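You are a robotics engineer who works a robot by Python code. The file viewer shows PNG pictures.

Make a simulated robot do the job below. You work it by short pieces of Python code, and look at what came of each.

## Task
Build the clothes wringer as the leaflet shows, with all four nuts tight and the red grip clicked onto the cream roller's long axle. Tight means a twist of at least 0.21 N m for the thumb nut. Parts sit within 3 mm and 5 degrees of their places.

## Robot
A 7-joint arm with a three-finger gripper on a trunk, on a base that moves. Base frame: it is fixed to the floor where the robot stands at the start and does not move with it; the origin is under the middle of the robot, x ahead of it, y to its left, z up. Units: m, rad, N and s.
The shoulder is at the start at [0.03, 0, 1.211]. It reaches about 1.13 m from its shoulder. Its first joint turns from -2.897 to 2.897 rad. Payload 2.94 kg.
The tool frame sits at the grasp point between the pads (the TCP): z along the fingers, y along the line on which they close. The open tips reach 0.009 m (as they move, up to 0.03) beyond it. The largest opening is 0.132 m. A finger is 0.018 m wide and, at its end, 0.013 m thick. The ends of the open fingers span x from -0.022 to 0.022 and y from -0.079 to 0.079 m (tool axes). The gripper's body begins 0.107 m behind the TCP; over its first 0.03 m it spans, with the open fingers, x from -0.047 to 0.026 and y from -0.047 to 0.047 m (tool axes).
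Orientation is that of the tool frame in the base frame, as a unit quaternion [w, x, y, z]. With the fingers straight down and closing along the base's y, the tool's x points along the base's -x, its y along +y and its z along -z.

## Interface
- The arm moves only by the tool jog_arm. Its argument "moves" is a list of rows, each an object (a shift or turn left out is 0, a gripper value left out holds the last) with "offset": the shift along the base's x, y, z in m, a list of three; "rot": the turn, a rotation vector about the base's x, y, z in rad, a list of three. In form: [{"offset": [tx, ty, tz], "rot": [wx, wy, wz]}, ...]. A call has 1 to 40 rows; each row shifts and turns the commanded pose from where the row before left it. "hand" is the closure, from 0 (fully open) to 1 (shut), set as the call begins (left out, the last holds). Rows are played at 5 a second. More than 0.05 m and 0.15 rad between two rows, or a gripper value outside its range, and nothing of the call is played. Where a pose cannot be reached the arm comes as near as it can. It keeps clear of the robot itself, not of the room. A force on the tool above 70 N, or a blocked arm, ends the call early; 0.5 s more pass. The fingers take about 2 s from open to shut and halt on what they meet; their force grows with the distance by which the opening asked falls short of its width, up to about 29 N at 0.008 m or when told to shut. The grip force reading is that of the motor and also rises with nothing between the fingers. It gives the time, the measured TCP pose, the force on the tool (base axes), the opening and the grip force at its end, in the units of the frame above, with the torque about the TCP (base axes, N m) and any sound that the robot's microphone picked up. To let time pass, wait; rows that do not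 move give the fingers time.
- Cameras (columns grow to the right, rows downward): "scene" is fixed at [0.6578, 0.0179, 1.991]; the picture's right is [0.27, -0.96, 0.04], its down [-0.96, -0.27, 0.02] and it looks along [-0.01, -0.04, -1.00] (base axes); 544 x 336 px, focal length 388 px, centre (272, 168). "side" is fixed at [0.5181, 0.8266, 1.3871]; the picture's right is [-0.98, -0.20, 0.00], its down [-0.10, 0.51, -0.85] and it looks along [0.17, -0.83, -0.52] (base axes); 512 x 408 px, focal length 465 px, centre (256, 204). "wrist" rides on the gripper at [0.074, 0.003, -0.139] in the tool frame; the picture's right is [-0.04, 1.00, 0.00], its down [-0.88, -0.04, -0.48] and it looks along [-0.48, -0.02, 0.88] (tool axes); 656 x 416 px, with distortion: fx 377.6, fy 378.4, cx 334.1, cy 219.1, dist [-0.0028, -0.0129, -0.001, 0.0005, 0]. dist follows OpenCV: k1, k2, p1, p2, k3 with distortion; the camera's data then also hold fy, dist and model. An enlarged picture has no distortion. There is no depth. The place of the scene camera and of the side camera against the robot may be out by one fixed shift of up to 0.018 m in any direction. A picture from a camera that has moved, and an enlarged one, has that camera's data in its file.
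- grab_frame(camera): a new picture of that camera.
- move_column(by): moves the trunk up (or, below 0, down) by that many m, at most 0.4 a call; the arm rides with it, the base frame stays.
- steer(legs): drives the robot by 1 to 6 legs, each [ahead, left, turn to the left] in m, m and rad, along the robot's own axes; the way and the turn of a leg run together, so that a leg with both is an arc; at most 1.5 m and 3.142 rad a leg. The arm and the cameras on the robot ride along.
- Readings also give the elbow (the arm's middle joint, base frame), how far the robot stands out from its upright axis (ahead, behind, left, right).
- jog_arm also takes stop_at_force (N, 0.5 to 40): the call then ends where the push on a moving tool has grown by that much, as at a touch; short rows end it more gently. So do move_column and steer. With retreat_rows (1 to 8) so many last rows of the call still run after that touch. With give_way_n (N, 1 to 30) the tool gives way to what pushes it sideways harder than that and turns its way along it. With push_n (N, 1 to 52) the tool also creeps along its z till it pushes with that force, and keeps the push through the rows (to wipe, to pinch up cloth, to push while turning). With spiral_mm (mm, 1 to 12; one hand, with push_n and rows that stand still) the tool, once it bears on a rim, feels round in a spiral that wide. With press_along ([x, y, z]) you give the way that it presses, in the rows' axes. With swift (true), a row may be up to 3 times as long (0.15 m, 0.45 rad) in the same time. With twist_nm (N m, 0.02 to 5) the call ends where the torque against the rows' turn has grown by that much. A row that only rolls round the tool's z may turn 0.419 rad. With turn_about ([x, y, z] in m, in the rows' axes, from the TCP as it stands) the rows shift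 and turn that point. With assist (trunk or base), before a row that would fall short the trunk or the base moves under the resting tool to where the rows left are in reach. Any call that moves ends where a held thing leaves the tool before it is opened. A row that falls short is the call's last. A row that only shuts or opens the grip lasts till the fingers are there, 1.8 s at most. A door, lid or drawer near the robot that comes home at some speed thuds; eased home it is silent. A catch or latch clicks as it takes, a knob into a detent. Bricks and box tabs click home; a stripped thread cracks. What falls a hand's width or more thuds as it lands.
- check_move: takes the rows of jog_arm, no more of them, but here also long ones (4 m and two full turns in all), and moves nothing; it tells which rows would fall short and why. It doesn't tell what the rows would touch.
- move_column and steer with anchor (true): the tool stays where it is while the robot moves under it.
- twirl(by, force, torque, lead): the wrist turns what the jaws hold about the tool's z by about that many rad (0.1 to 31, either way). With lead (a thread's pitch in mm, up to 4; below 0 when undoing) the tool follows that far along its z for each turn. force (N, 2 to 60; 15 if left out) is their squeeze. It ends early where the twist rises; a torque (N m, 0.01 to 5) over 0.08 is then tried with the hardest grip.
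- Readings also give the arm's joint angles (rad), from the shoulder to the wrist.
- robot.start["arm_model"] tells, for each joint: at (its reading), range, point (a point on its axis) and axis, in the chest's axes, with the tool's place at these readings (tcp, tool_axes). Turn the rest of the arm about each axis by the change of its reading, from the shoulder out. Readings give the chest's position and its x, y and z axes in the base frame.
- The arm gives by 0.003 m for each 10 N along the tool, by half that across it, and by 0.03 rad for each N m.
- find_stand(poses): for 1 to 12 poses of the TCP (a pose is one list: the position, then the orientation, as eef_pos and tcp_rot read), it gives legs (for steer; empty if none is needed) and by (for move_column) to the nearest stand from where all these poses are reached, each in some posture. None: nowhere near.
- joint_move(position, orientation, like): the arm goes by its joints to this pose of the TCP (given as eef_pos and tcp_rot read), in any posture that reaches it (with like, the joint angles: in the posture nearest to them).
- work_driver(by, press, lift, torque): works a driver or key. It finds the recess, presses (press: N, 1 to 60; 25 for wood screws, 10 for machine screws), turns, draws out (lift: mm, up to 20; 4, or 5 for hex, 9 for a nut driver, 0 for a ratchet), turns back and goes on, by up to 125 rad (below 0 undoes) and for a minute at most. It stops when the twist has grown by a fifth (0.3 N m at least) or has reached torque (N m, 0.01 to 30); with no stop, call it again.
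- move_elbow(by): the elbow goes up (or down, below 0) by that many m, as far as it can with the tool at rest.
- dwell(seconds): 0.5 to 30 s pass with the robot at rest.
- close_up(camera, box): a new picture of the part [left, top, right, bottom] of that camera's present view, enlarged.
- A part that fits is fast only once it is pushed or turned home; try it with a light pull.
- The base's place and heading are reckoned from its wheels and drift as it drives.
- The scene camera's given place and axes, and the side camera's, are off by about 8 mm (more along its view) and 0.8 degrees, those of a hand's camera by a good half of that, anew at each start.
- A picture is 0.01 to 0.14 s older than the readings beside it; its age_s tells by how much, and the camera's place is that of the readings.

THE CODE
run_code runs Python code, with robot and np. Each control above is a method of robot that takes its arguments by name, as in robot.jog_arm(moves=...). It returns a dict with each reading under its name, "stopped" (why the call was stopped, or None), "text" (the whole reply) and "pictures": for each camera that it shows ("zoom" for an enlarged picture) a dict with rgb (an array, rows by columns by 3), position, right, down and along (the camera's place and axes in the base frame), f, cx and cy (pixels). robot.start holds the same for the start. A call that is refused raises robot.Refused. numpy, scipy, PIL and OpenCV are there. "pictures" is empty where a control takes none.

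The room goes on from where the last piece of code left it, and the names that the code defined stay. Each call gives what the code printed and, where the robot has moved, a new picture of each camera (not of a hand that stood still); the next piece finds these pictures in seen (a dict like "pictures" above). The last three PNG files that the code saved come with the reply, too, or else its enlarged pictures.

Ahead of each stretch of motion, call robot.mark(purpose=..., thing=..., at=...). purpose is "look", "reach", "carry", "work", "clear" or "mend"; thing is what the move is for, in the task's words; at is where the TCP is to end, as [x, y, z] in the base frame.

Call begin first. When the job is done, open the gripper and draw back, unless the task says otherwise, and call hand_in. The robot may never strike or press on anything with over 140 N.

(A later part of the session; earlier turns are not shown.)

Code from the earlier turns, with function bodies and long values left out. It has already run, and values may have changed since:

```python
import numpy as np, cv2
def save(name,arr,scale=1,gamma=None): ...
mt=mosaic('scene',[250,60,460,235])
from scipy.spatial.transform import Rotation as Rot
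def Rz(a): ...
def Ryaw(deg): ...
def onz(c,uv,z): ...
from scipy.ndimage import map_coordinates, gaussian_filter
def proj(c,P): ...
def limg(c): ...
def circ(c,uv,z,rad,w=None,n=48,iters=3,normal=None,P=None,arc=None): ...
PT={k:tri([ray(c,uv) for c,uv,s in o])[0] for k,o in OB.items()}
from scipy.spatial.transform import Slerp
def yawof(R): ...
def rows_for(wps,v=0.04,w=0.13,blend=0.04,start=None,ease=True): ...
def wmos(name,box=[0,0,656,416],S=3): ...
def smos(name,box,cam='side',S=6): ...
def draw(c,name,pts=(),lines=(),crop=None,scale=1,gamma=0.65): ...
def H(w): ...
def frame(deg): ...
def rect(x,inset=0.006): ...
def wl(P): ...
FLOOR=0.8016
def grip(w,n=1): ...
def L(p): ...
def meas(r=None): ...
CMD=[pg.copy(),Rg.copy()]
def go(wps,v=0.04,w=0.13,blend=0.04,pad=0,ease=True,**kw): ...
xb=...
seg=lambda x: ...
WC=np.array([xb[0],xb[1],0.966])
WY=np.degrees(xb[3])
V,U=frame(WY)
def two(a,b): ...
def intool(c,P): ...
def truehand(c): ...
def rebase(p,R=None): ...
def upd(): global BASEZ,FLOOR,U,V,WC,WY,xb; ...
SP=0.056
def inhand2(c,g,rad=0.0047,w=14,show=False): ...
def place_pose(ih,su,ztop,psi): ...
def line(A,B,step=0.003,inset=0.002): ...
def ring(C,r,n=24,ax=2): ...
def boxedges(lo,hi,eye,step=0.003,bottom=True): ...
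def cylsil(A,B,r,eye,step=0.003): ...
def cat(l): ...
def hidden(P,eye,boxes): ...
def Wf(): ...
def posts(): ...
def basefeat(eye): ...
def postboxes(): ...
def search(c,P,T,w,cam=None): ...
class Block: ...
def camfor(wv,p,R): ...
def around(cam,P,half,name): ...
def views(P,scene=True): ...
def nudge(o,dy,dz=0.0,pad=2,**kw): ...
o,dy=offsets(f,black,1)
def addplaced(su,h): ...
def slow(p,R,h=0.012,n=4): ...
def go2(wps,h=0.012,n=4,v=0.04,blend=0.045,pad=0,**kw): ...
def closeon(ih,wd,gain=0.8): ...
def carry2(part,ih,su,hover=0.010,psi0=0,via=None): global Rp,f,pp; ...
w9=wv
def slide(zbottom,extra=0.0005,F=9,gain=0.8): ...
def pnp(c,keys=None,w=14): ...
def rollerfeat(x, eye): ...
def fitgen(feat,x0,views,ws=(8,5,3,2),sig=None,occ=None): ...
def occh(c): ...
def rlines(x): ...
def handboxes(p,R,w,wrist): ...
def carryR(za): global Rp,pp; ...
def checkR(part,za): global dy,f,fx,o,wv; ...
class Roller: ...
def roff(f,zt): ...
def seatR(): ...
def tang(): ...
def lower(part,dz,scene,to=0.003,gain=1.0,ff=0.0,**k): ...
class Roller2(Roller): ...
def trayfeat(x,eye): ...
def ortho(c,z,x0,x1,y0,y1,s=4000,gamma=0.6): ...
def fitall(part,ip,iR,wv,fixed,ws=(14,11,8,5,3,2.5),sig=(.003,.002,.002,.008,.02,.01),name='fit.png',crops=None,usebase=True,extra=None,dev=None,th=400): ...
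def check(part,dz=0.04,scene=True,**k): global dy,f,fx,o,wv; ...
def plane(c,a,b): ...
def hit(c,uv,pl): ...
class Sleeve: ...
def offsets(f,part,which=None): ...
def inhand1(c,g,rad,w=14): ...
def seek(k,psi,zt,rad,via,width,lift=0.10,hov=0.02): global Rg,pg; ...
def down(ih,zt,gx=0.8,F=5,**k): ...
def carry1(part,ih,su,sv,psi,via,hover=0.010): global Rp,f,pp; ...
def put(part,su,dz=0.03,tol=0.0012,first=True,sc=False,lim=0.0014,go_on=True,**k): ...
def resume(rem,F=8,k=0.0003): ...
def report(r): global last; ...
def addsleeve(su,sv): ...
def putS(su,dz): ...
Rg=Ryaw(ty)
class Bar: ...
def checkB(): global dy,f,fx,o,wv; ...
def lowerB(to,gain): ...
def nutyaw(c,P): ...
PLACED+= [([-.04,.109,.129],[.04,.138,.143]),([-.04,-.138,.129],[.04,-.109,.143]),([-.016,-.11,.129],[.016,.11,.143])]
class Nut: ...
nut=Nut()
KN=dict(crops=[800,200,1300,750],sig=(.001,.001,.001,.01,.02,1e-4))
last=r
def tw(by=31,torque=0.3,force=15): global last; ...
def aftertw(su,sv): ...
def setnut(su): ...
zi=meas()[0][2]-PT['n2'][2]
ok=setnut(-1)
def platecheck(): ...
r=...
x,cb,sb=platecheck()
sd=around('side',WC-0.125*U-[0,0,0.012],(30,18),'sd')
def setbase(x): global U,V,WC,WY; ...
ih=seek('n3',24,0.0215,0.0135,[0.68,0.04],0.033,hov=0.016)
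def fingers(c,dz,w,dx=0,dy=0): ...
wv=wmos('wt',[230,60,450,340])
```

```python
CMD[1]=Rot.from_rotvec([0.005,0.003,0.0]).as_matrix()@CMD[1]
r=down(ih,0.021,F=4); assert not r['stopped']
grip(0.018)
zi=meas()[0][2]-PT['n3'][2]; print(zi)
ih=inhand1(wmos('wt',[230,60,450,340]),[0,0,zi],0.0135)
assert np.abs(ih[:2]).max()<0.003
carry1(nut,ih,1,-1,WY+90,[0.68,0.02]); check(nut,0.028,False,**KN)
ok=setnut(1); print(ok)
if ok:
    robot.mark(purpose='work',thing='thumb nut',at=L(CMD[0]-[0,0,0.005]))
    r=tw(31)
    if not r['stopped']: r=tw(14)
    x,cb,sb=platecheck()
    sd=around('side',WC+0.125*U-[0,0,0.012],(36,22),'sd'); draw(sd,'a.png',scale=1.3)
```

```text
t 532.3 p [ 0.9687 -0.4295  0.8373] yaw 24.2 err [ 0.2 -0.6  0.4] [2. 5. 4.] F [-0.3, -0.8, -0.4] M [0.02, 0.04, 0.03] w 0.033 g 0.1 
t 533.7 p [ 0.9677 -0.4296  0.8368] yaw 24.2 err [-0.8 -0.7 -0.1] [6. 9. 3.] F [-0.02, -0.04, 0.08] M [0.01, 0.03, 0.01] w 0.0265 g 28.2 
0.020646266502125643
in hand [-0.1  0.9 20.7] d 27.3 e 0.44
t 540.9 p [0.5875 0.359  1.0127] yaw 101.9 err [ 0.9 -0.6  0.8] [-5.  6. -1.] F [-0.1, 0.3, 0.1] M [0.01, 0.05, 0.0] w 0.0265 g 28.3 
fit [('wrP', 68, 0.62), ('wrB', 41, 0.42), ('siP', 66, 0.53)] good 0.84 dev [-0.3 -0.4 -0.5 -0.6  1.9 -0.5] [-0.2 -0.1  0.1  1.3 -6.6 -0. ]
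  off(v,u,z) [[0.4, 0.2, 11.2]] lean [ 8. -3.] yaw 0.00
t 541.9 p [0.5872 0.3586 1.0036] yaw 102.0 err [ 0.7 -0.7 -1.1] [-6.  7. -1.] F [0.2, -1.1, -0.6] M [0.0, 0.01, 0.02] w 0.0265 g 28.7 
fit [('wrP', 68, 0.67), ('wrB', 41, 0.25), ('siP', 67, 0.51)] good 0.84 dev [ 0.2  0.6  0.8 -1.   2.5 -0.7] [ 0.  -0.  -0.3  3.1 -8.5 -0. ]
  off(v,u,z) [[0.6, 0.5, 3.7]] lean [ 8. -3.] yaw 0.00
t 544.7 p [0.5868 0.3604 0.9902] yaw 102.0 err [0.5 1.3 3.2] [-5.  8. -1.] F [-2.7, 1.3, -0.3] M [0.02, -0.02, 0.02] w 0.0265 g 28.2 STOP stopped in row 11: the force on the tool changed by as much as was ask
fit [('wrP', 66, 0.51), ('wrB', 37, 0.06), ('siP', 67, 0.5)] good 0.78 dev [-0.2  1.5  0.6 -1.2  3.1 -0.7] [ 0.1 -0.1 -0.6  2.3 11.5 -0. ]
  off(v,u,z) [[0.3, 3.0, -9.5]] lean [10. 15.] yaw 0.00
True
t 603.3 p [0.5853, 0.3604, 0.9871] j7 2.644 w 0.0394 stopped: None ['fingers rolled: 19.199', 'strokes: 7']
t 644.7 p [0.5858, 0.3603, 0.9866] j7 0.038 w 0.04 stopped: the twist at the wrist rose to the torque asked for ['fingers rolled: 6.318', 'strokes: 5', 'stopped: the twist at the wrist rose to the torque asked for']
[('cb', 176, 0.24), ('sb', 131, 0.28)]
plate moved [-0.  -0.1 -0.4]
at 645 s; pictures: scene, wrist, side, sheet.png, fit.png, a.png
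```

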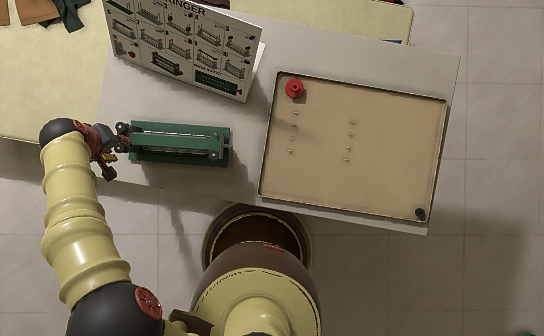

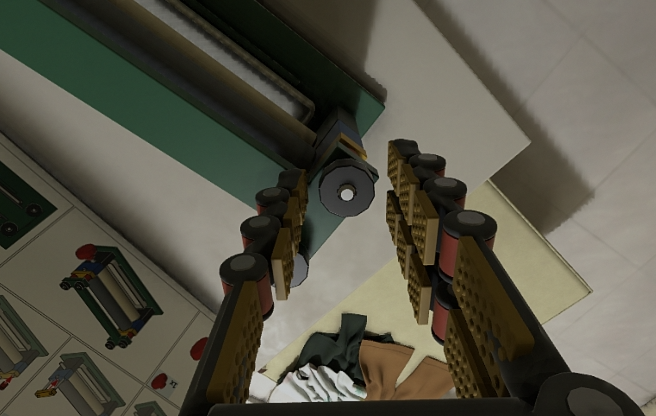

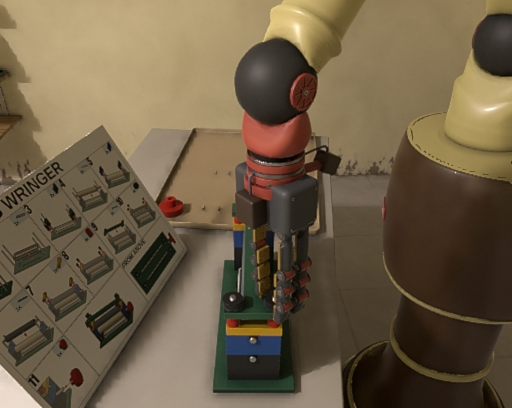

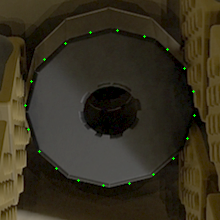

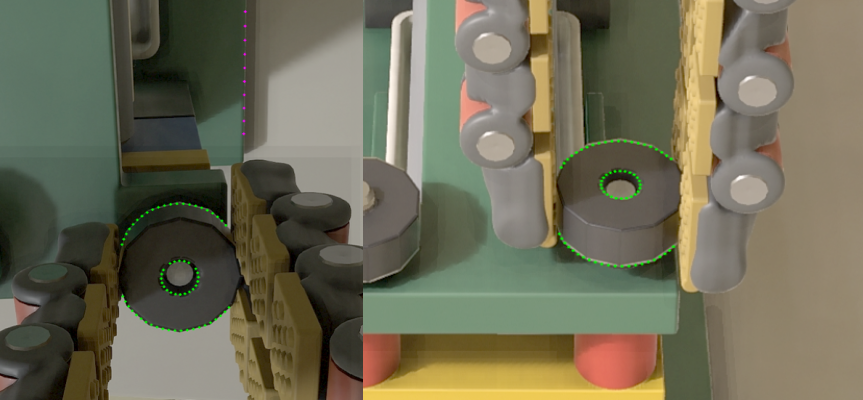

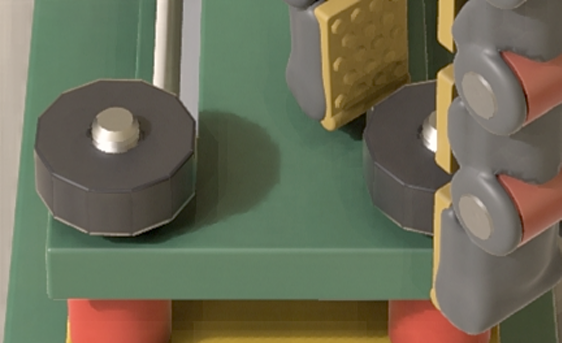

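```python
aftertw(1,-1)
robot.mark(purpose='clear',thing='thumb nut',at=L(CMD[0]+[0,0,0.04]))
go([(CMD[0]*[1,1,0]+[0,0,1.012],CMD[1])])
ih=seek('n4',-39,0.0215,0.0135,[0.65,0.02],0.034,hov=0.014)
wv=wmos('wt',[230,60,450,340]); draw(wv,'a.png',lines=fingers(wv,ih[2]+0.0005,0.034,ih[0],ih[1]+0.002),crop=[0,100,660,600],scale=1.5)
```

```text
yaw 51.398830354904575 [-10.7441  25.8433   0.1654]
t 645.6 p [0.5849 0.3607 1.0123] yaw 51.4 err [-0.9 -0.7  0.3] [-10.  26.  -1.] F [0.0, -0.3, 0.2] M [-0.02, 0.0, 0.01] w 0.04 g 0.0 
t 652.7 p [ 0.6424 -0.5302  0.8522] yaw -38.9 err [ 1.  -1.5  0.6] [25. 12.  2.] F [0.4, 0.7, 0.5] M [0.0, -0.01, -0.01] w 0.0336 g 0.0 
in hand [-0.3 -1.  36. ] d 27.0 e 0.57
at 653 s; pictures: scene, wrist, side, sheet.png, a.png
```

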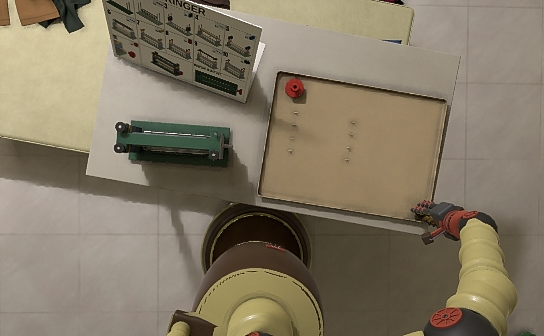

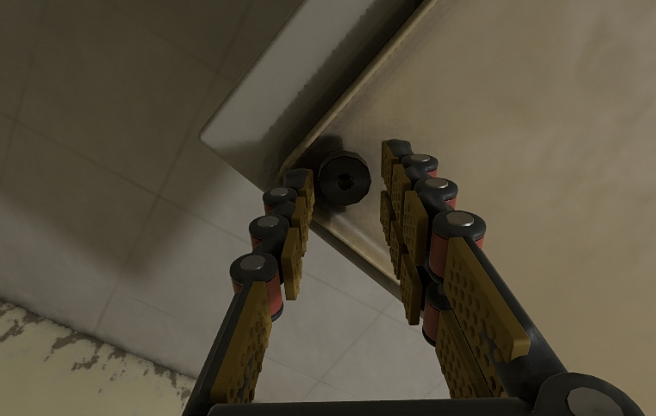

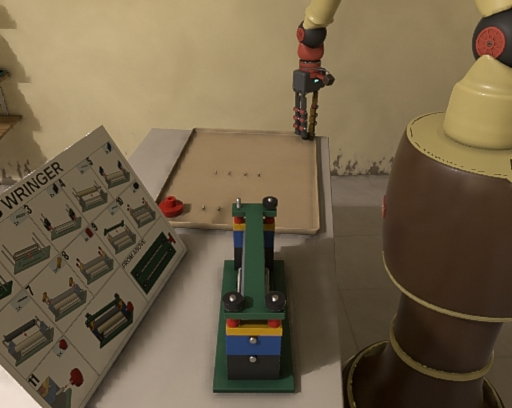

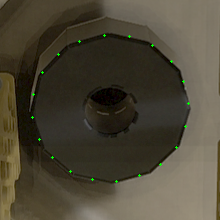

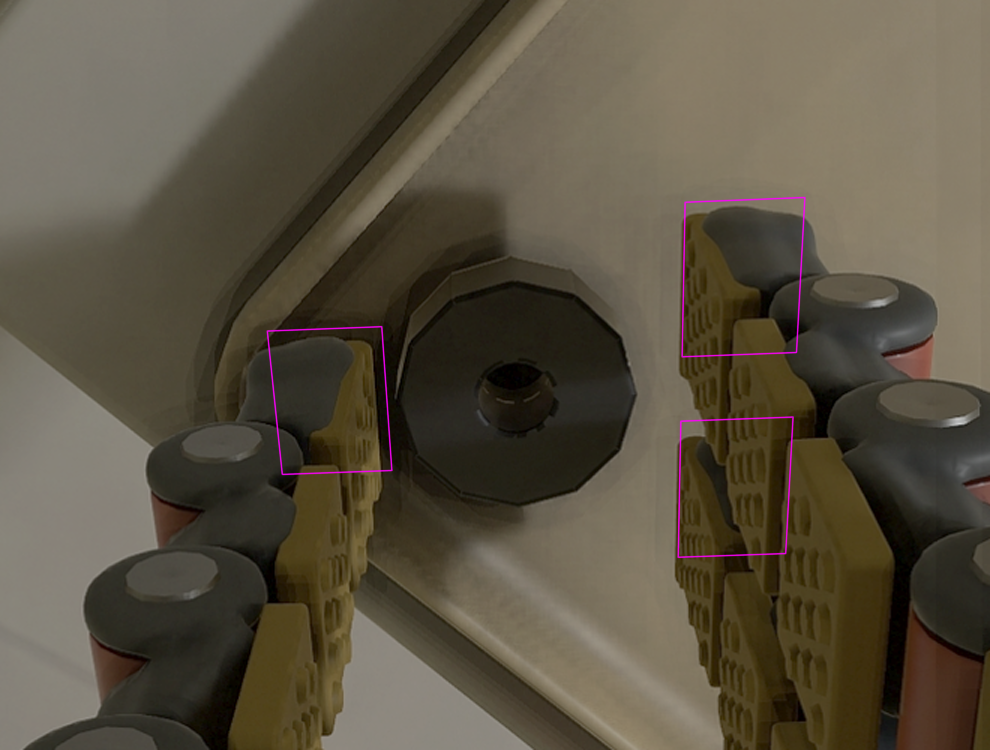

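```python
CMD[1]=meas()[1]
d=CMD[1]@np.array([ih[0],ih[1]+0.002,0]); d[2]=0
pv=0.030; Rm=CMD[1]
go([(CMD[0]+d+(Rm[:,2]-Rg[:,2])*ih[2]*[1,1,0]+[0,0,-0.002],Rg)],v=0.003,w=0.015,pad=1)
wv=wmos('wt',[230,60,450,340]); ih=inhand1(wv,[0,-0.002,meas()[0][2]-PT['n4'][2]],0.0135)
draw(wv,'a.png',lines=fingers(wv,ih[2]+0.0005,0.0336),crop=[0,150,560,600],scale=1.2)
```

```text
t 653.5 p [ 0.6423 -0.5282  0.8499] yaw -38.9 err [ 0.5 -1.   0.2] [ 1. -2.  2.] F [-0.5, -0.2, 0.4] M [-0.03, 0.0, -0.03] w 0.0336 g 0.1 
in hand [-0.6 -1.5 33.7] d 27.1 e 0.41
at 654 s; pictures: scene, wrist, side, sheet.png, a.png
```

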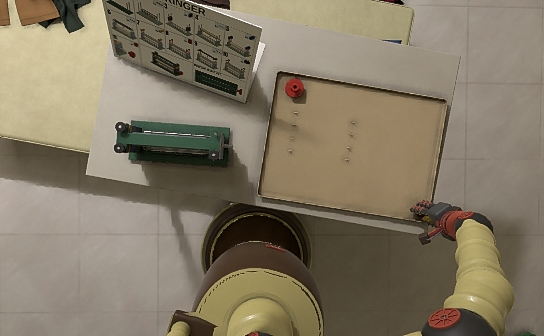

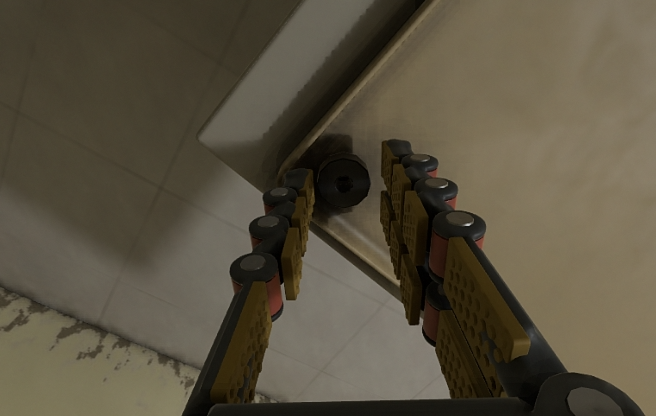

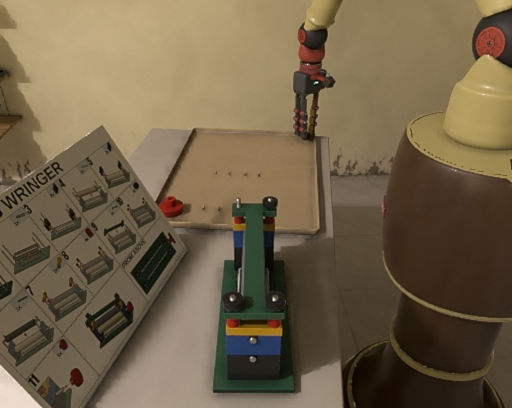

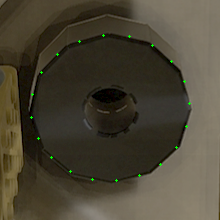

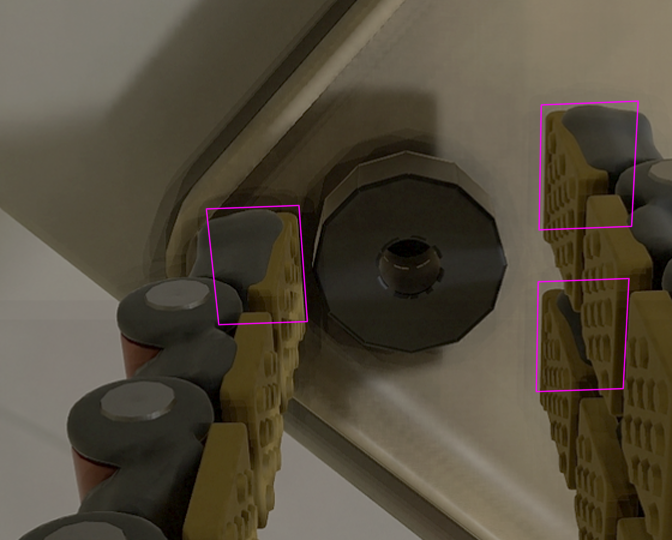

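```python
d=CMD[1]@np.array([-0.0004,0.0005,0])
r=go([(CMD[0]+d+[0,0,-0.002],Rg),(CMD[0]+d+[0,0,-(ih[2]-0.022)],Rg)],v=0.002,blend=0.001,stop_at_force=3.5,ease=False)
wv=wmos('wt',[230,60,450,340]); ih=inhand1(wv,[0,-0.002,meas()[0][2]-PT['n4'][2]],0.0135)
```

```text
t 655.1 p [ 0.6424 -0.5291  0.8451] yaw -38.9 err [ 0.  -2.   7.2] [-0. -3.  2.] F [0.7, -0.1, 2.3] M [-0.03, 0.02, -0.01] w 0.0336 g 0.2 STOP stopped in row 5: the force on the tool changed by as much as was aske
in hand [ 0.9 -1.5 28.9] d 27.1 e 0.39
at 655 s; pictures: scene, wrist, side, sheet.png
```

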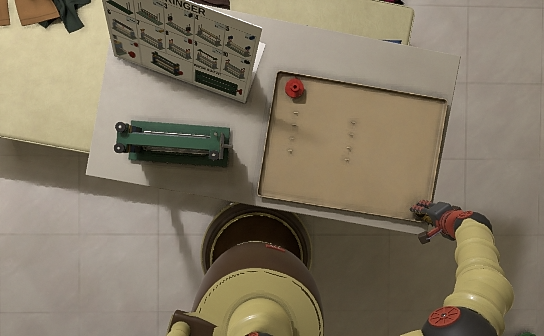

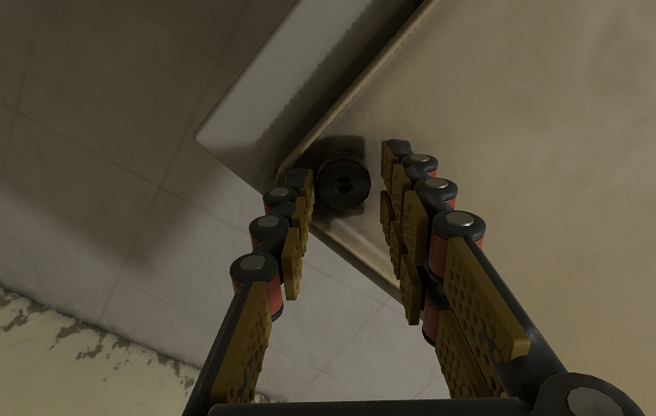

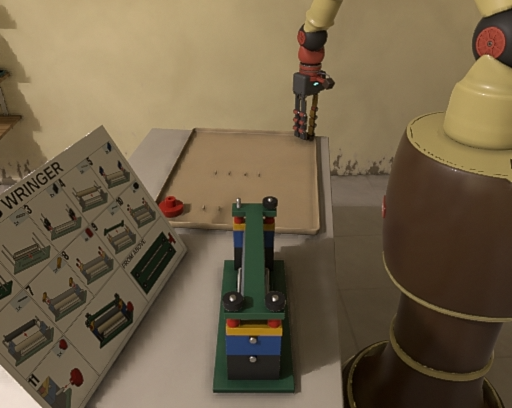

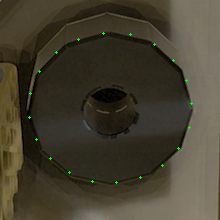

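```python
CMD[0]=np.array([0.6424,-0.5285,0.8451]); d=CMD[1]@np.array([0.0005,0.003,0])
r=go([(CMD[0]+d+[0,0,-0.0005],Rg),(CMD[0]+d+[0,0,-0.0072],Rg)],v=0.0015,blend=0.0005,stop_at_force=5,ease=False,pad=1)
wv=wmos('wt',[230,60,450,340]); ih=inhand1(wv,[0,-0.003,meas()[0][2]-PT['n4'][2]],0.0135)
```

```text
t 656.9 p [ 0.6432 -0.525   0.8363] yaw -38.9 err [-0.7  0.8 -1.6] [ 2. -1.  2.] F [-0.2, -0.4, 0.2] M [0.0, 0.01, -0.01] w 0.0336 g 0.0 
in hand [-0.4 -2.6 20.1] d 27.0 e 0.27
at 657 s; pictures: scene, wrist, side, sheet.png
```

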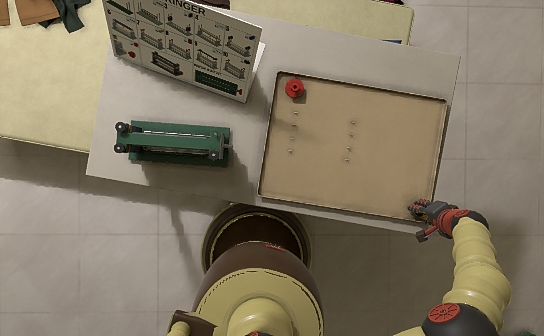

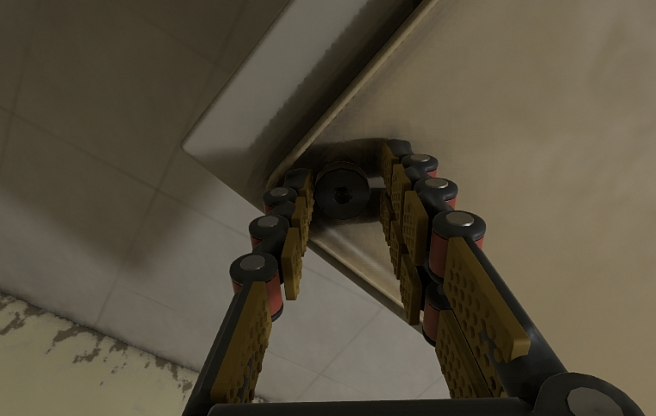

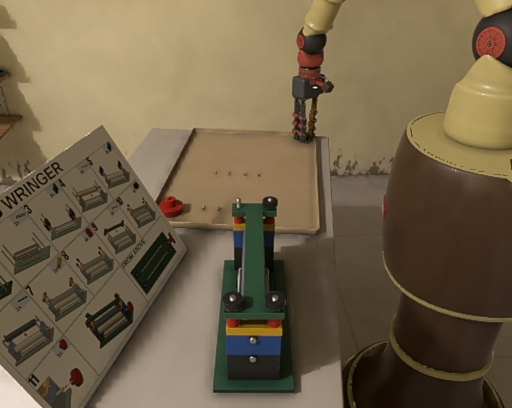

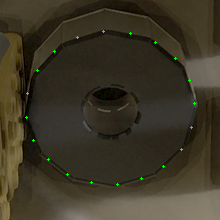

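```python
go([(CMD[0]+[0,0,0.0015],Rg)],hand=H(0.018),ease=False,pad=4)
zi=meas()[0][2]-PT['n4'][2]; print(zi)
ih=inhand1(wmos('wt',[230,60,450,340]),[0,0,zi],0.0135)
assert np.abs(ih[:2]).max()<0.003
setbase(x)
carry1(nut,ih,-1,1,WY+90,[0.69,-0.04]); check(nut,0.028,False,**KN)
ok=setnut(-1); print(ok)
```

```text
t 658.5 p [ 0.6445 -0.5239  0.8395] yaw -38.9 err [0.6 2.  0.1] [4. 1. 1.] F [-0.01, -0.03, 0.25] M [0.0, 0.0, 0.0] w 0.0258 g 28.6 
0.02341253550415412
in hand [ 0.6 -0.  23.4] d 27.2 e 0.35
t 666.0 p [0.6935 0.1262 1.0137] yaw 101.9 err [ 1.3 -1.3 -0.9] [ 3. -4. -2.] F [-0.1, 0.8, 0.3] M [-0.01, -0.01, 0.0] w 0.0258 g 28.2 
fit [('wrP', 65, 0.69), ('wrB', 65, 0.16), ('siP', 64, 0.26)] good 0.77 dev [-1.3 -0.5 -0.9 -0.8  2.3  0.4] [ 0.1  0.  -1.1 -0.9  3.3  0. ]
  off(v,u,z) [[-0.1, -0.8, 10.3]] lean [-1.  2.] yaw 0.00
t 667.1 p [0.6929 0.1285 1.0078] yaw 101.9 err [ 0.7  0.6 -0.6] [ 3. -3. -1.] F [0.2, 0.1, -0.2] M [0.03, -0.01, -0.02] w 0.0258 g 28.5 
fit [('wrP', 66, 0.75), ('wrB', 65, 0.17), ('siP', 64, 0.23)] good 0.79 dev [ 0.2 -1.  -0.4 -2.1  2.3 -0.3] [ 0.2  0.  -1.3 -0.2  3.4  0. ]
  off(v,u,z) [[1.1, 0.6, 5.0]] lean [-1.  3.] yaw 0.00
t 668.1 p [0.6927 0.1272 1.0039] yaw 101.9 err [ 1.1 -0.1 -1.4] [ 2. -1. -1.] F [0.0, 0.0, -0.9] M [0.01, 0.01, 0.05] w 0.0258 g 28.6 
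fit [('wrP', 66, 0.74), ('wrB', 63, 0.21), ('siP', 62, 0.24)] good 0.85 dev [-0.1 -0.6 -0.7 -2.5  2.  -0.1] [ 0.2  0.1 -1.1  1.3 -1.9 -0. ]
  off(v,u,z) [[0.4, -0.1, 0.8]] lean [-1. -2.] yaw 0.00
t 670.7 p [0.6925 0.1283 0.9914] yaw 101.9 err [1.  1.  0.8] [ 3. -2. -1.] F [-0.7, 1.6, 0.0] M [0.03, 0.03, 0.02] w 0.0258 g 28.5 STOP stopped in row 11: the force on the tool changed by as much as was ask
fit [('wrP', 65, 0.75), ('wrB', 61, 0.21), ('siP', 64, 0.27)] good 0.76 dev [-0.3 -0.5 -0.5 -2.7  2.2  0.4] [ 0.1  0.1 -1.2  0.6 17.4 -0. ]
  off(v,u,z) [[0.2, 1.1, -11.5]] lean [-0. 17.] yaw 0.00
True
at 671 s; pictures: scene, wrist, side, sheet.png, fit.png
```

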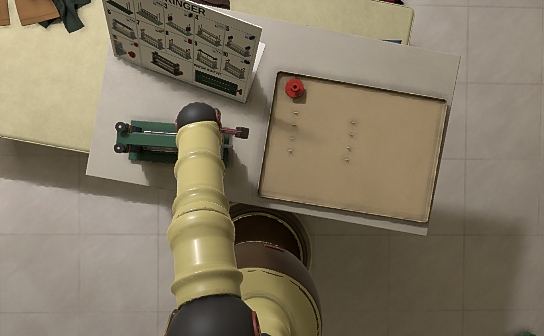

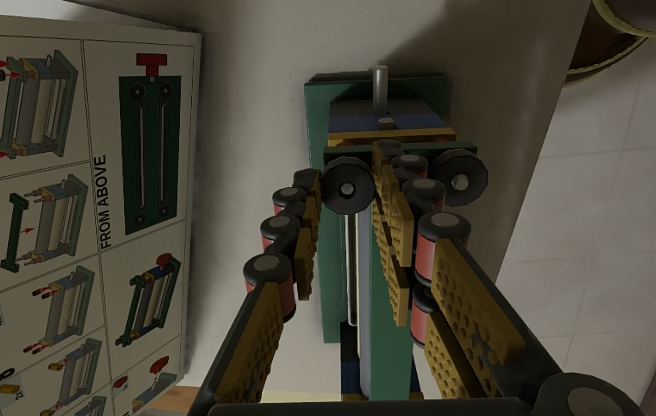

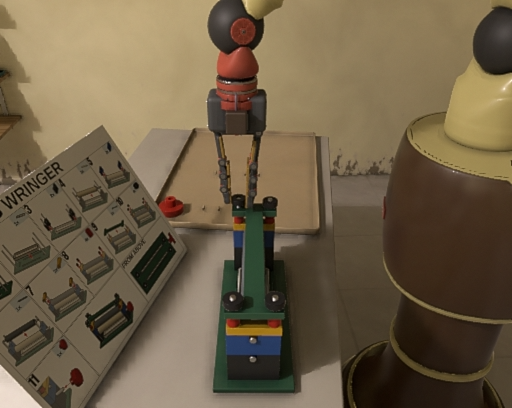

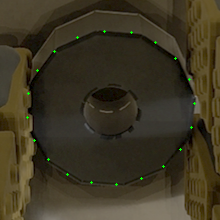

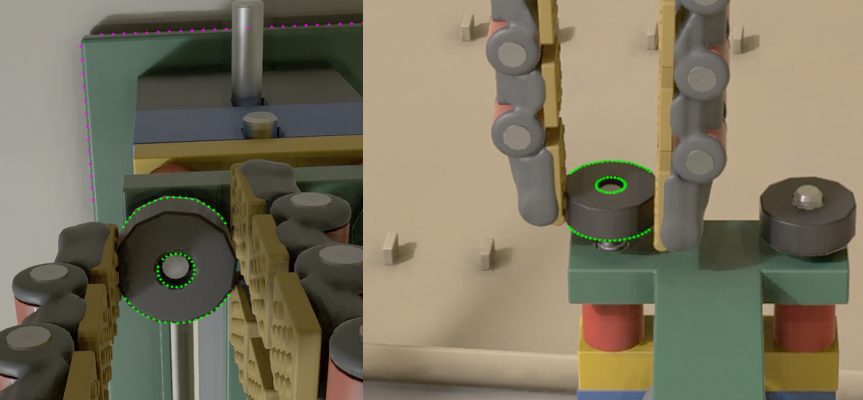

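```python
robot.mark(purpose='work',thing='thumb nut',at=L(CMD[0]-[0,0,0.005]))
r=tw(31)
if not r['stopped']: r=tw(14)
x,cb,sb=platecheck()
p,R=meas(); print(p,yawof(R),Rot.from_matrix(R@Ryaw(yawof(R)).T).as_rotvec()*1000)
G=PT['grip']; print(G)
gs=around('side',G-[0,0,0.015],(18,16),'gs'); gc=around('scene',G,(14,14),'gc')
def gl(zs):
    return [list(ring([G[0],G[1],z],r,36)[0])+[np.array([G[0]+r,G[1],z])] for z,r in zs]
ls=gl([(G[2],0.0115),(0.8195,0.0115),(0.8195,0.028),(FLOOR,0.028)])
save('a.png',np.hstack([draw(gs,None,lines=ls,scale=420/192),draw(gc,None,lines=ls,scale=420/168)]))
```

```text
t 730.4 p [0.6931, 0.1283, 0.9884] j7 2.585 w 0.0401 stopped: None ['fingers rolled: 19.548', 'strokes: 7']
t 764.1 p [0.6906, 0.1299, 0.9863] j7 1.527 w 0.0401 stopped: the twist at the wrist rose to the torque asked for ['fingers rolled: 5.498', 'strokes: 4', 'stopped: the twist at the wrist rose to the torque asked for']
[('cb', 76, 0.51), ('sb', 179, 0.25)]
plate moved [ 0.2 -0.3  0.5]
[0.691  0.1295 0.9866] -59.371435770373736 [ 7.9708  8.8626 -0.0203]
[ 0.8983 -0.0463  0.8378]
at 764 s; pictures: scene, wrist, side, a.png
```

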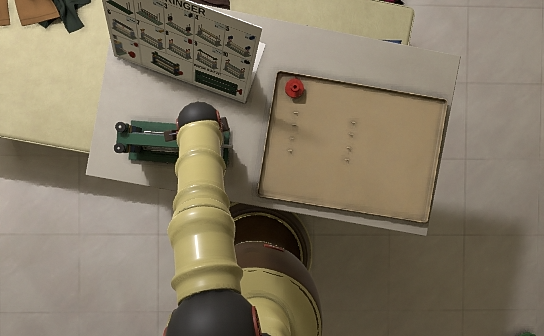

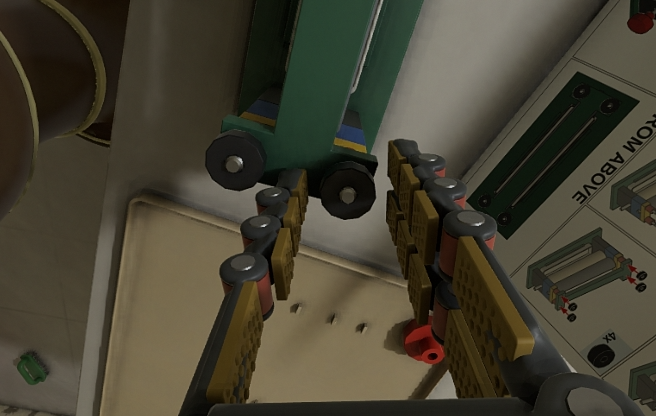

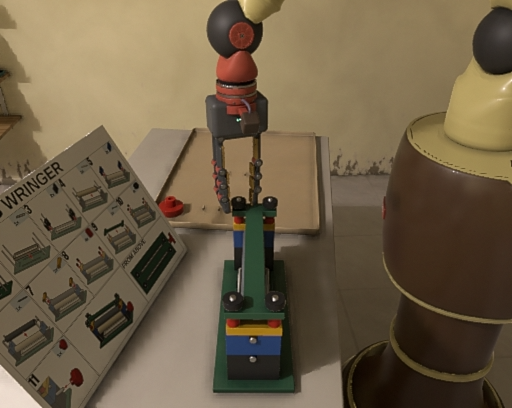

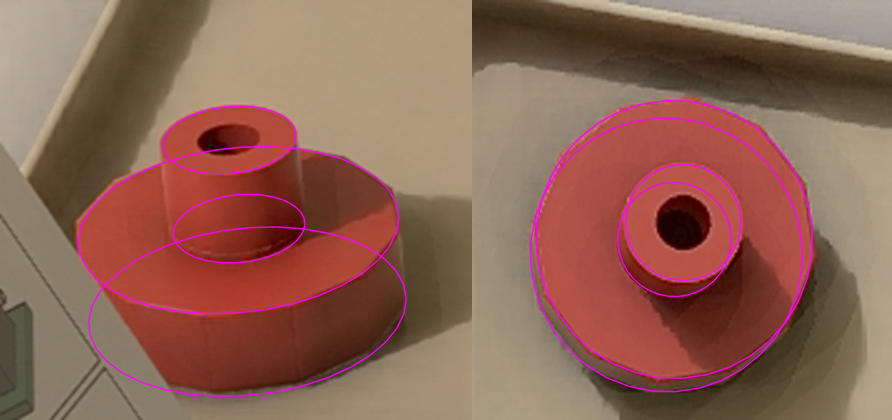

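```python
setbase(x)
def gripfeat(x,eye):
    # x: cx,cy,ztop of hub,yaw of a flat,across flats/2,disc top z,hub radius
    Rc=x[4]/np.cos(np.pi/12); a=x[3]+np.pi/12+np.arange(13)*np.pi/6; Q=np.c_[x[0]+Rc*np.cos(a),x[1]+Rc*np.sin(a),np.full(13,x[5])]
    return [line(Q[i],Q[i+1],.002,.001) for i in range(12)]+[ring(x[:3],x[6],36),ring(x[:3],.0053,24)]
best=[]
for y0 in(0,10,20):
    xg=fitgen(gripfeat,[*G,np.radians(y0),.0278,.8198,.0118],[gc,gs,w9],ws=(3,2,2),sig=[.002,.002,.001,.3,.002,.002,.001]); print(xg,np.degrees(xg[3])%30)
print(last['joint angles'])
```

```text
[('gc', 132, 0.26), ('gs', 127, 0.26), ('w9', 128, 0.17)]
[ 0.8985 -0.0463  0.8377 -0.0765  0.0279  0.8197  0.0119] 25.617794451018145
[('gc', 132, 0.28), ('gs', 127, 0.24), ('w9', 126, 0.24)]
[ 0.8985 -0.0464  0.8377  0.2013  0.0278  0.8196  0.0119] 11.535314445756406
[('gc', 131, 0.26), ('gs', 126, 0.25), ('w9', 128, 0.17)]
[ 0.8985 -0.0463  0.8377  0.4176  0.0279  0.8197  0.0119] 23.923936955687513
[-0.511, 0.161, 0.625, 1.703, 0.017, 0.651, 1.527]
at 764 s; pictures: none, as the robot has not moved
```

```python
def polyyaw(c,P,r0=0.026,r1=0.0305,arc=None):
    th=np.radians(np.arange(0,360,1.)); rs=np.arange(r0,r1,0.00005); Lm=limg(c); Lr=Lm[...,0]-Lm[...,1]; out=[]
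    for t in th:
        uv=proj(c,P+np.outer(rs,[np.cos(t),np.sin(t),0])); out.append(rs[np.abs(np.gradient(map_coordinates(Lr,[uv[:,1],uv[:,0]],order=1))).argmax()])
    out=np.array(out); e=c['position']-P; k=(np.cos(th)*e[0]+np.sin(th)*e[1])<0
    hp=out-gaussian_filter(out,12,mode='wrap'); z=(np.clip(hp,-.0007,.0007)*np.exp(12j*th))[k].mean()
    return round((np.degrees(np.angle(z))/12+15)%30,1),round(abs(z)*2000,2),round(np.median(out[k])*2000,1)
Pd=np.array([G[0],G[1],0.8197])
print([polyyaw(c,Pd) for c in(gc,mt,w9,gs)])
save('a.png',np.hstack([ortho(c,0.8197,G[0]-.035,G[0]+.055,G[1]-.035,G[1]+.035,4500) for c in(gc,w9)]))
```

```text
[(np.float64(24.3), np.float64(0.35), np.float64(56.4)), (np.float64(24.3), np.float64(0.37), np.float64(56.3)), (np.float64(26.0), np.float64(0.29), np.float64(57.2)), (np.float64(24.9), np.float64(0.3), np.float64(56.0))]
at 764 s; pictures: a.png
```

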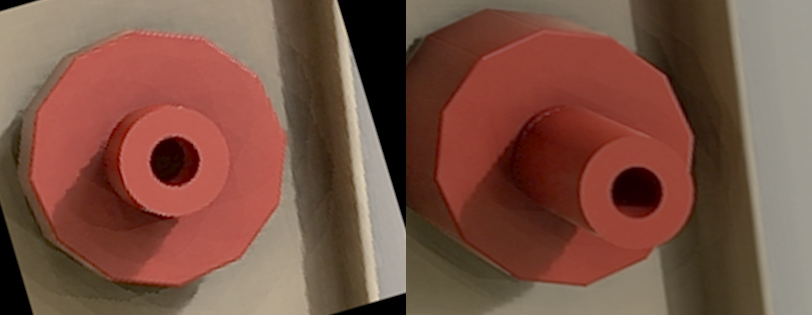

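```python
def Ry(deg): return Rot.from_rotvec([0,np.radians(deg),0]).as_matrix()
p,R=meas(); CMD[0]=p; CMD[1]=R
TT=35; psi1=54.5; R1=Ryaw(psi1)@Ry(-TT); d1=frame(psi1)[0]
Fp=np.array([G[0],G[1],FLOOR+0.0028+0.022*np.sin(np.radians(TT))])+0.003*d1+[0.0005,0.0005,0]; pg=Fp-0.030*R1[:,2]
Dc=np.array([G[0],G[1],FLOOR+0.0087]); ct=R1.T@(Dc-pg); print('disc centre in tool',ct,pg)
def longrows(wps):
    out=[]; p,R=CMD
    for q,Q in wps:
        out.append(dict(offset=L(np.array(q)-p),rot=L(Rot.from_matrix(Q@R.T).as_rotvec()))); p,R=np.array(q),Q
    return out
for psi2,S in[(WY+90,[0.78,-0.34]),(75,[0.78,-0.34]),(54.5,[0.76,-0.35])]:
    R2=Ryaw(psi2)@Ry(90-TT); S3=np.array([*S,FLOOR+0.028]); p2=S3-R2@ct; R3=Ryaw(psi2); p3=S3+[0,0,0.02]
    pf=np.array([*(WC-0.20*U)[:2],0.88])
    wps=[(CMD[0]+[0,0,0.035],CMD[1]),(pg-0.07*R1[:,2],R1),(pg,R1),(pg+[0,0,0.07],R1),(p2+[0,0,0.06],R2),(p2,R2),(p3,R3),(p3+[0,0,0.07],R3),(pf+[0,0,0.03],Ryaw(WY+90)),(pf,Ryaw(WY+90))]
    print(psi2,robot.check_move(moves=longrows(wps))['text'])
```

```text
disc centre in tool [0.0069 0.0001 0.0334] [ 0.8906 -0.0574  0.8424]
102.01130019418768 every row is in reach
75 every row is in reach
54.5 every row is in reach
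at 764 s; pictures: scene, wrist, side
```

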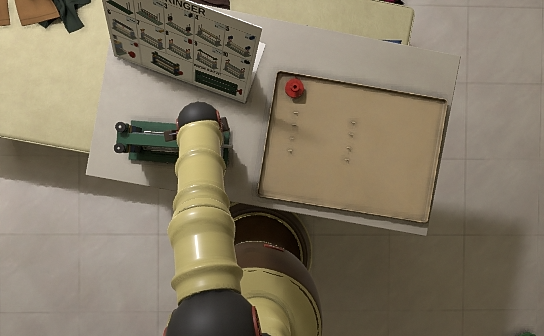

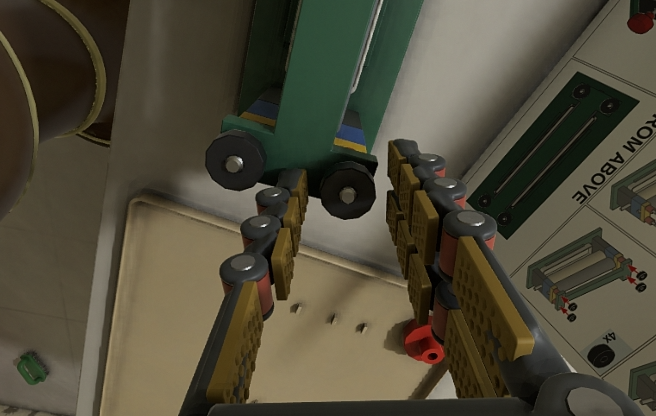

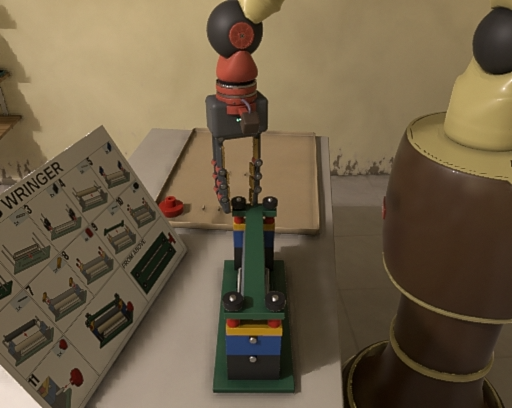

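```python
q=np.array([SP/2,-xb[7]/2,0.142]); PLACED.append((q+[-.014,-.014,0],q+[.014,.014,.0145]))
robot.mark(purpose='clear',thing='thumb nut',at=L(CMD[0]+[0,0,0.03]))
go([(CMD[0]+[0,0,0.028],CMD[1])])
robot.mark(purpose='reach',thing='red grip',at=L(pg))
go2([([0.73,0.0,1.02],Ryaw(-20)),([0.86,-0.08,0.94],R1),(pg+[0,0,0.025],R1)],h=0.012,blend=0.035,hand=H(0.067))
print(last['joint angles'])
wv=wmos('wt'); pnp(wv,['grip'],w=14); print(intool(wv,Dc),'wanted',ct+R1.T@[0,0,-0.025])
def gripl(C,Rm,flat0=0):
    "outline of the grip: C centre of the disc, Rm columns: closing axis, other, hub axis"
    Rc=.0279/np.cos(np.pi/12); a=np.pi/12+np.arange(13)*np.pi/6; out=[]
    for z in(-.0087,.0087): out.append(list(C+np.c_[Rc*np.cos(a),Rc*np.sin(a),np.full(13,z)]@Rm.T))
    P=C+ring([0,0,.0267],.0119)[0]@Rm.T; out.append(list(P)+[P[0]]); return out
draw(wv,'a.png',lines=gripl(Dc,Rz(np.radians(24.5))),crop=[600,150,1500,850],scale=0.6)
```

```text
t 765.0 p [0.6902 0.1297 1.0142] yaw -59.3 err [-0.7  0.2 -0.4] [0. 0. 0.] F [-0.2, 0.1, -0.5] M [-0.02, 0.01, 0.0] w 0.0401 g 0.0 
t 770.1 p [ 0.8909 -0.0587  0.8677] yaw 54.4 err [ 0.3 -1.3  0.4] [ 4. -0. -2.] F [-0.2, -0.7, 0.7] M [0.01, 0.0, 0.0] w 0.0668 g 0.0 
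[0.11, 0.241, 1.271, 1.002, 1.11, 0.602, -2.002]
grip pred [1043.6  524.3] shift [0.6 1.9] d 10.8 e 0.05
wt dev [-0.  -0.2 -0.2 -0.1  0.1 -0. ] rms 0.006080127886487567
[0.0198 0.0007 0.0543] wanted [0.0212 0.0001 0.0539]
at 770 s; pictures: scene, wrist, side, a.png
```

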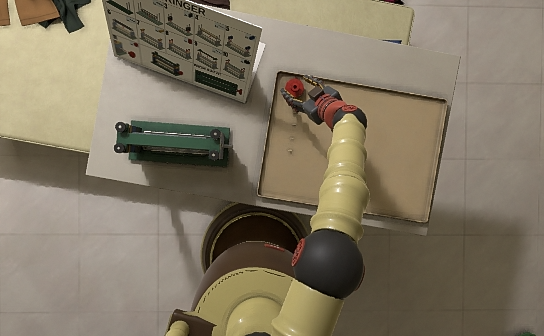

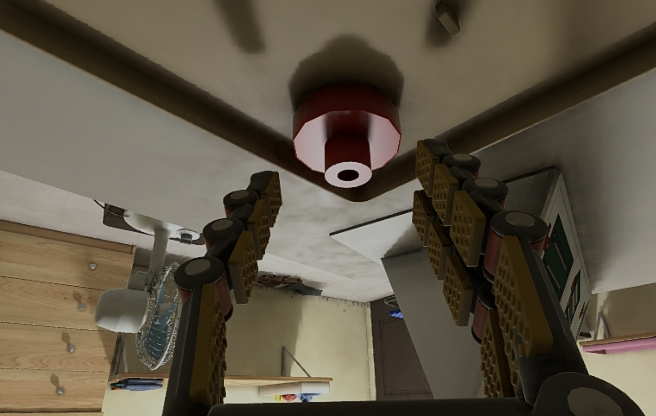

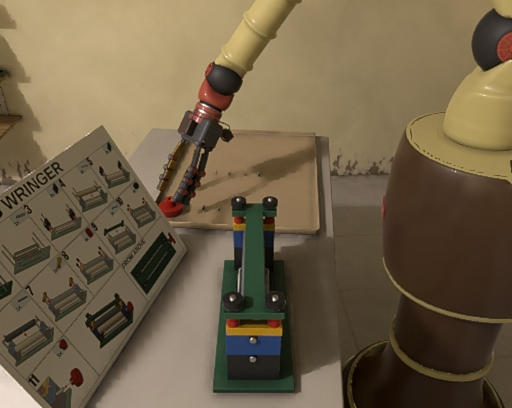

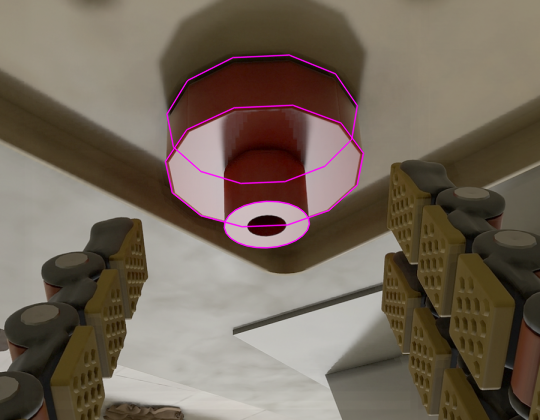

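```python
d=R1@(intool(wv,Dc)-ct); print(d)
r=go([(CMD[0]+d*[0.6,0.6,1]+[0,0,0.0005],R1)],v=0.005,stop_at_force=4)
grip(0.047)
class Grip:
    "origin: centre of the disc; z: hub axis; flats face +-x and +-y"
    h=0; boxes=[([-.029,-.029,-.0097],[.029,.029,.0097]),([-.0125,-.0125,0],[.0125,.0125,.028])]
    def feat(s,eye):
        Rc=.0279/np.cos(np.pi/12); a=np.pi/12+np.arange(13)*np.pi/6; l=[]
        for sg in(1,-1):
            Q=np.c_[Rc*np.cos(a),Rc*np.sin(a),np.full(13,sg*.0087)]
            for i in range(12):
                m=(Q[i]+Q[i+1])/2; side=(eye-m)[:2]@m[:2]>0; face=(eye[2]-m[2])*sg>0
                if side!=face: l.append(line(Q[i],Q[i+1],.0015,.001))
        P,T=ring([0,0,.0267],.0119,48); k=(P[:,:2]@eye[:2]>0.3*.0119*np.linalg.norm(eye[:2]))|(eye[2]>.03); l.append((P[k],T[k]))
        if eye[2]>.03: l.append(ring([0,0,.0267],.0053,24))
        l+=cylsil([0,0,.009],[0,0,.0267],.0119,eye,.0015)
        P,T=cat(l)
        # hidden by the disc itself
        if eye[2]<-.0087:
            t=(-.0087-eye[2])/(P[:,2]-eye[2]); X=eye+t[:,None]*(P-eye); t2=(.0087-eye[2])/(P[:,2]-eye[2]); X2=eye+t2[:,None]*(P-eye)
            k=(P[:,2]<.009)|((np.linalg.norm(X[:,:2],axis=1)>.030)&(np.linalg.norm(X2[:,:2],axis=1)>.030)); P,T=P[k],T[k]
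        return P,T
gripm=Grip(); wv=wmos('wt')
f=fitall(gripm,ct,R1.T@Rz(np.radians(psi1+90)),wv,[],usebase=False,sig=(.003,.002,.003,.02,.04,.02),crops=[700,200,1400,800]); print(f['ip'],Rot.from_matrix(f['Q']@Rz(np.radians(psi1+90)).T).as_rotvec())
```

```text
[ 0.0004  0.0014 -0.0246]
t 772.0 p [ 0.8912 -0.0571  0.844 ] yaw 54.4 err [ 0.4 -0.6  0.7] [ 5.  0. -2.] F [0.3, -0.1, 0.3] M [0.02, 0.02, 0.0] w 0.0668 g 0.0 
t 772.9 p [ 0.8914 -0.0569  0.8443] yaw 54.4 err [ 0.6 -0.4  1. ] [ 5.  1. -2.] F [0.24, -0.08, 0.11] M [0.0, -0.01, 0.02] w 0.0572 g 25.1 
fit [('wrP', 169, 0.49)] good 0.90 dev [ 0.  0.  0. -0. -0.  0.] [ -2.2   0.2   5.1   3.6 -10.3  -3.4]
[0.0046 0.0003 0.0385] [ 0.0101 -0.0091 -0.0013]
at 773 s; pictures: scene, wrist, side, fit.png
```

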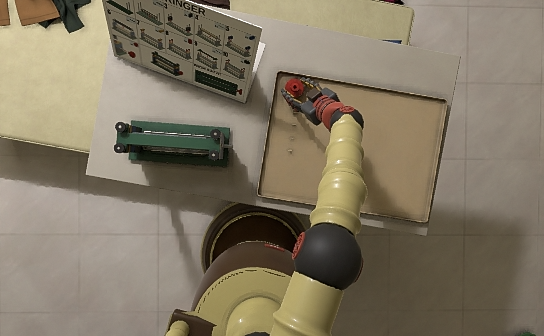

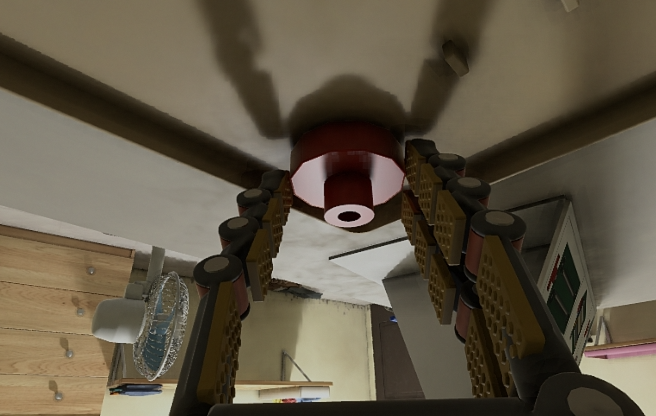

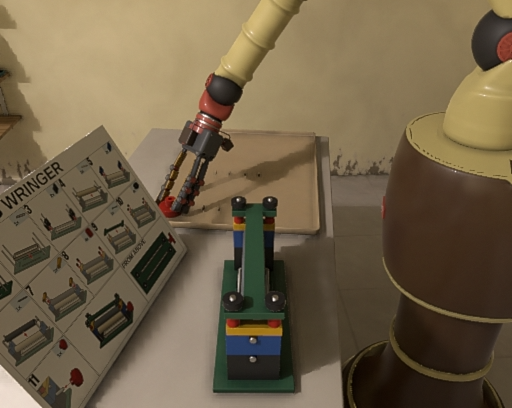

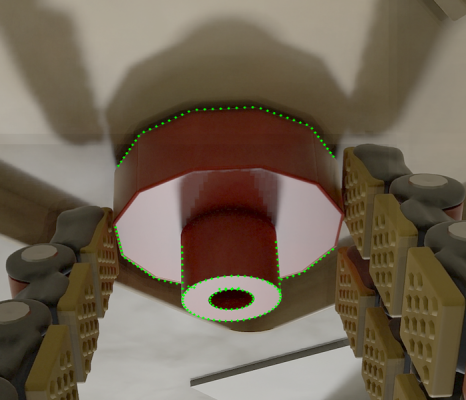

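```python
gs2=around('side',G-[0,0,0.01],(22,20),'gs'); gc2=around('scene',G,(20,20),'gc')
u,rr,e=circ(gc2,proj(gc2,G),G[2],0.0053,w=8,iters=5); G2=onz(gc2,u,G[2]); print('moved',(G2-G)*1000,rr,e,polyyaw(gc2,G2-[0,0,0.018]))
ls=gripl(Dc,Rz(np.radians(24.5)))
save('a.png',np.hstack([draw(gs2,None,lines=ls,scale=2),draw(gc2,None,lines=ls,scale=2)]))
```

```text
moved [-0.4046  0.3083 -0.    ] 0.005414346518189797 0.007768461368271929 (np.float64(25.7), np.float64(0.35), np.float64(56.6))
at 773 s; pictures: a.png
```

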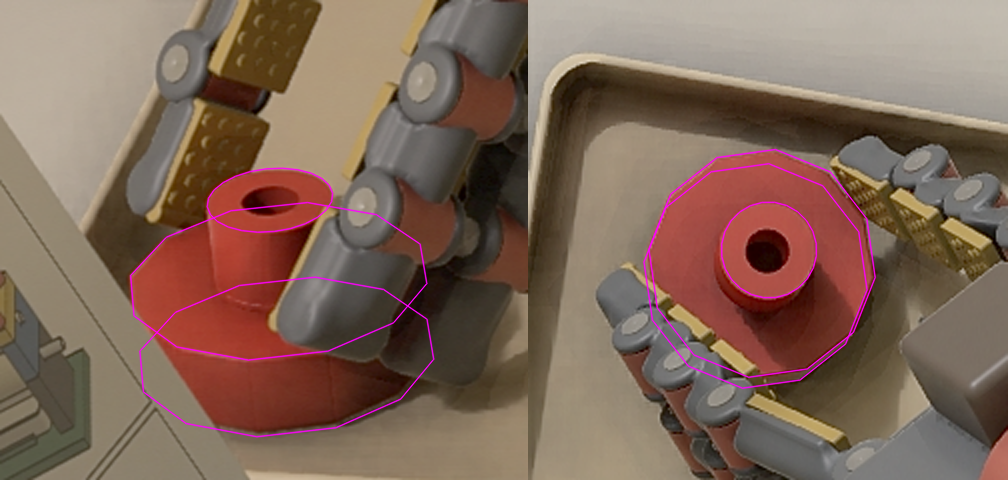

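```python
p,R=meas(); ct=R.T@(Dc+[0.0003,0.0008,0]-p); ct[1]=0; print(ct); ip0=f['ip'].copy(); iR0=f['iR'].copy()
psi2=WY+90; R2=Ryaw(psi2)@Ry(90-TT); S3=np.array([0.785,-0.335,FLOOR+0.0285]); p2=S3-R2@ct
robot.mark(purpose='carry',thing='red grip',at=L(p2))
go([(CMD[0]+[0,0,0.012],R1)],v=0.01)
wv=wmos('wt'); f=fitall(gripm,ip0,iR0,wv,[],usebase=False,sig=(.003,.002,.003,.04,.04,.04),crops=[700,200,1400,800]); dr=Rot.from_matrix(f['iR']@iR0.T).magnitude(); print(f['ip']-ip0,dr)
assert np.abs(f['ip']-ip0).max()<0.002 and dr<0.06
sl=Slerp([0,1],Rot.from_matrix([R1,R2])); wps=[]
for s,xy,z in[(0.05,[0.893,-0.06],0.85),(0.5,[0.84,-0.2],0.865),(1.0,S3[:2],0.86),(1.0,S3[:2],S3[2]+0.008)]:
    Q=sl(s).as_matrix(); wps.append((np.array([xy[0],xy[1],z])-Q@ct,Q))
go2(wps,h=0.008,v=0.03,blend=0.02); print(last['joint angles'])
wv=wmos('wt'); f=fitall(gripm,ip0,iR0,wv,[],usebase=False,sig=(.003,.002,.003,.04,.04,.04),crops=[700,200,1400,800]); print(f['ip']-ip0,Rot.from_matrix(f['iR']@iR0.T).as_rotvec(),'hub axis',f['Q'][:,2])
```

```text
[0.0081 0.     0.0349]
t 774.0 p [ 0.8914 -0.0562  0.8555] yaw 54.4 err [0.6 0.3 0.2] [ 5.  2. -2.] F [0.4, -1.1, -0.9] M [-0.03, 0.0, -0.01] w 0.0572 g 25.9 
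fit [('wrP', 170, 0.44)] good 0.92 dev [ 0.  0.  0. -0.  0. -0.] [-0.1  0.   0.3 -4.8  1.   0.6]
[-0.0001  0.      0.0003] 0.004930328633492586
t 778.3 p [ 0.7786 -0.3022  0.8523] yaw 101.8 err [0.5 0.3 0.1] [-2.  5. -4.] F [-0.3, 0.6, -0.2] M [0.0, 0.0, 0.04] w 0.0572 g 25.9 
[-0.073, 0.307, 1.299, 1.145, -1.429, 0.962, -0.482]
fit [('wrP', 170, 0.47)] good 0.80 dev [ 0.  0.  0. -0.  0. -0.] [-0.3 -0.   0.4 -2.6 -2.5 -0.4]
[-0.0003 -0.      0.0004] [-0.0026 -0.0025 -0.0004] hub axis [-0.2071  0.9783  0.0118]
at 778 s; pictures: scene, wrist, side, fit.png
```

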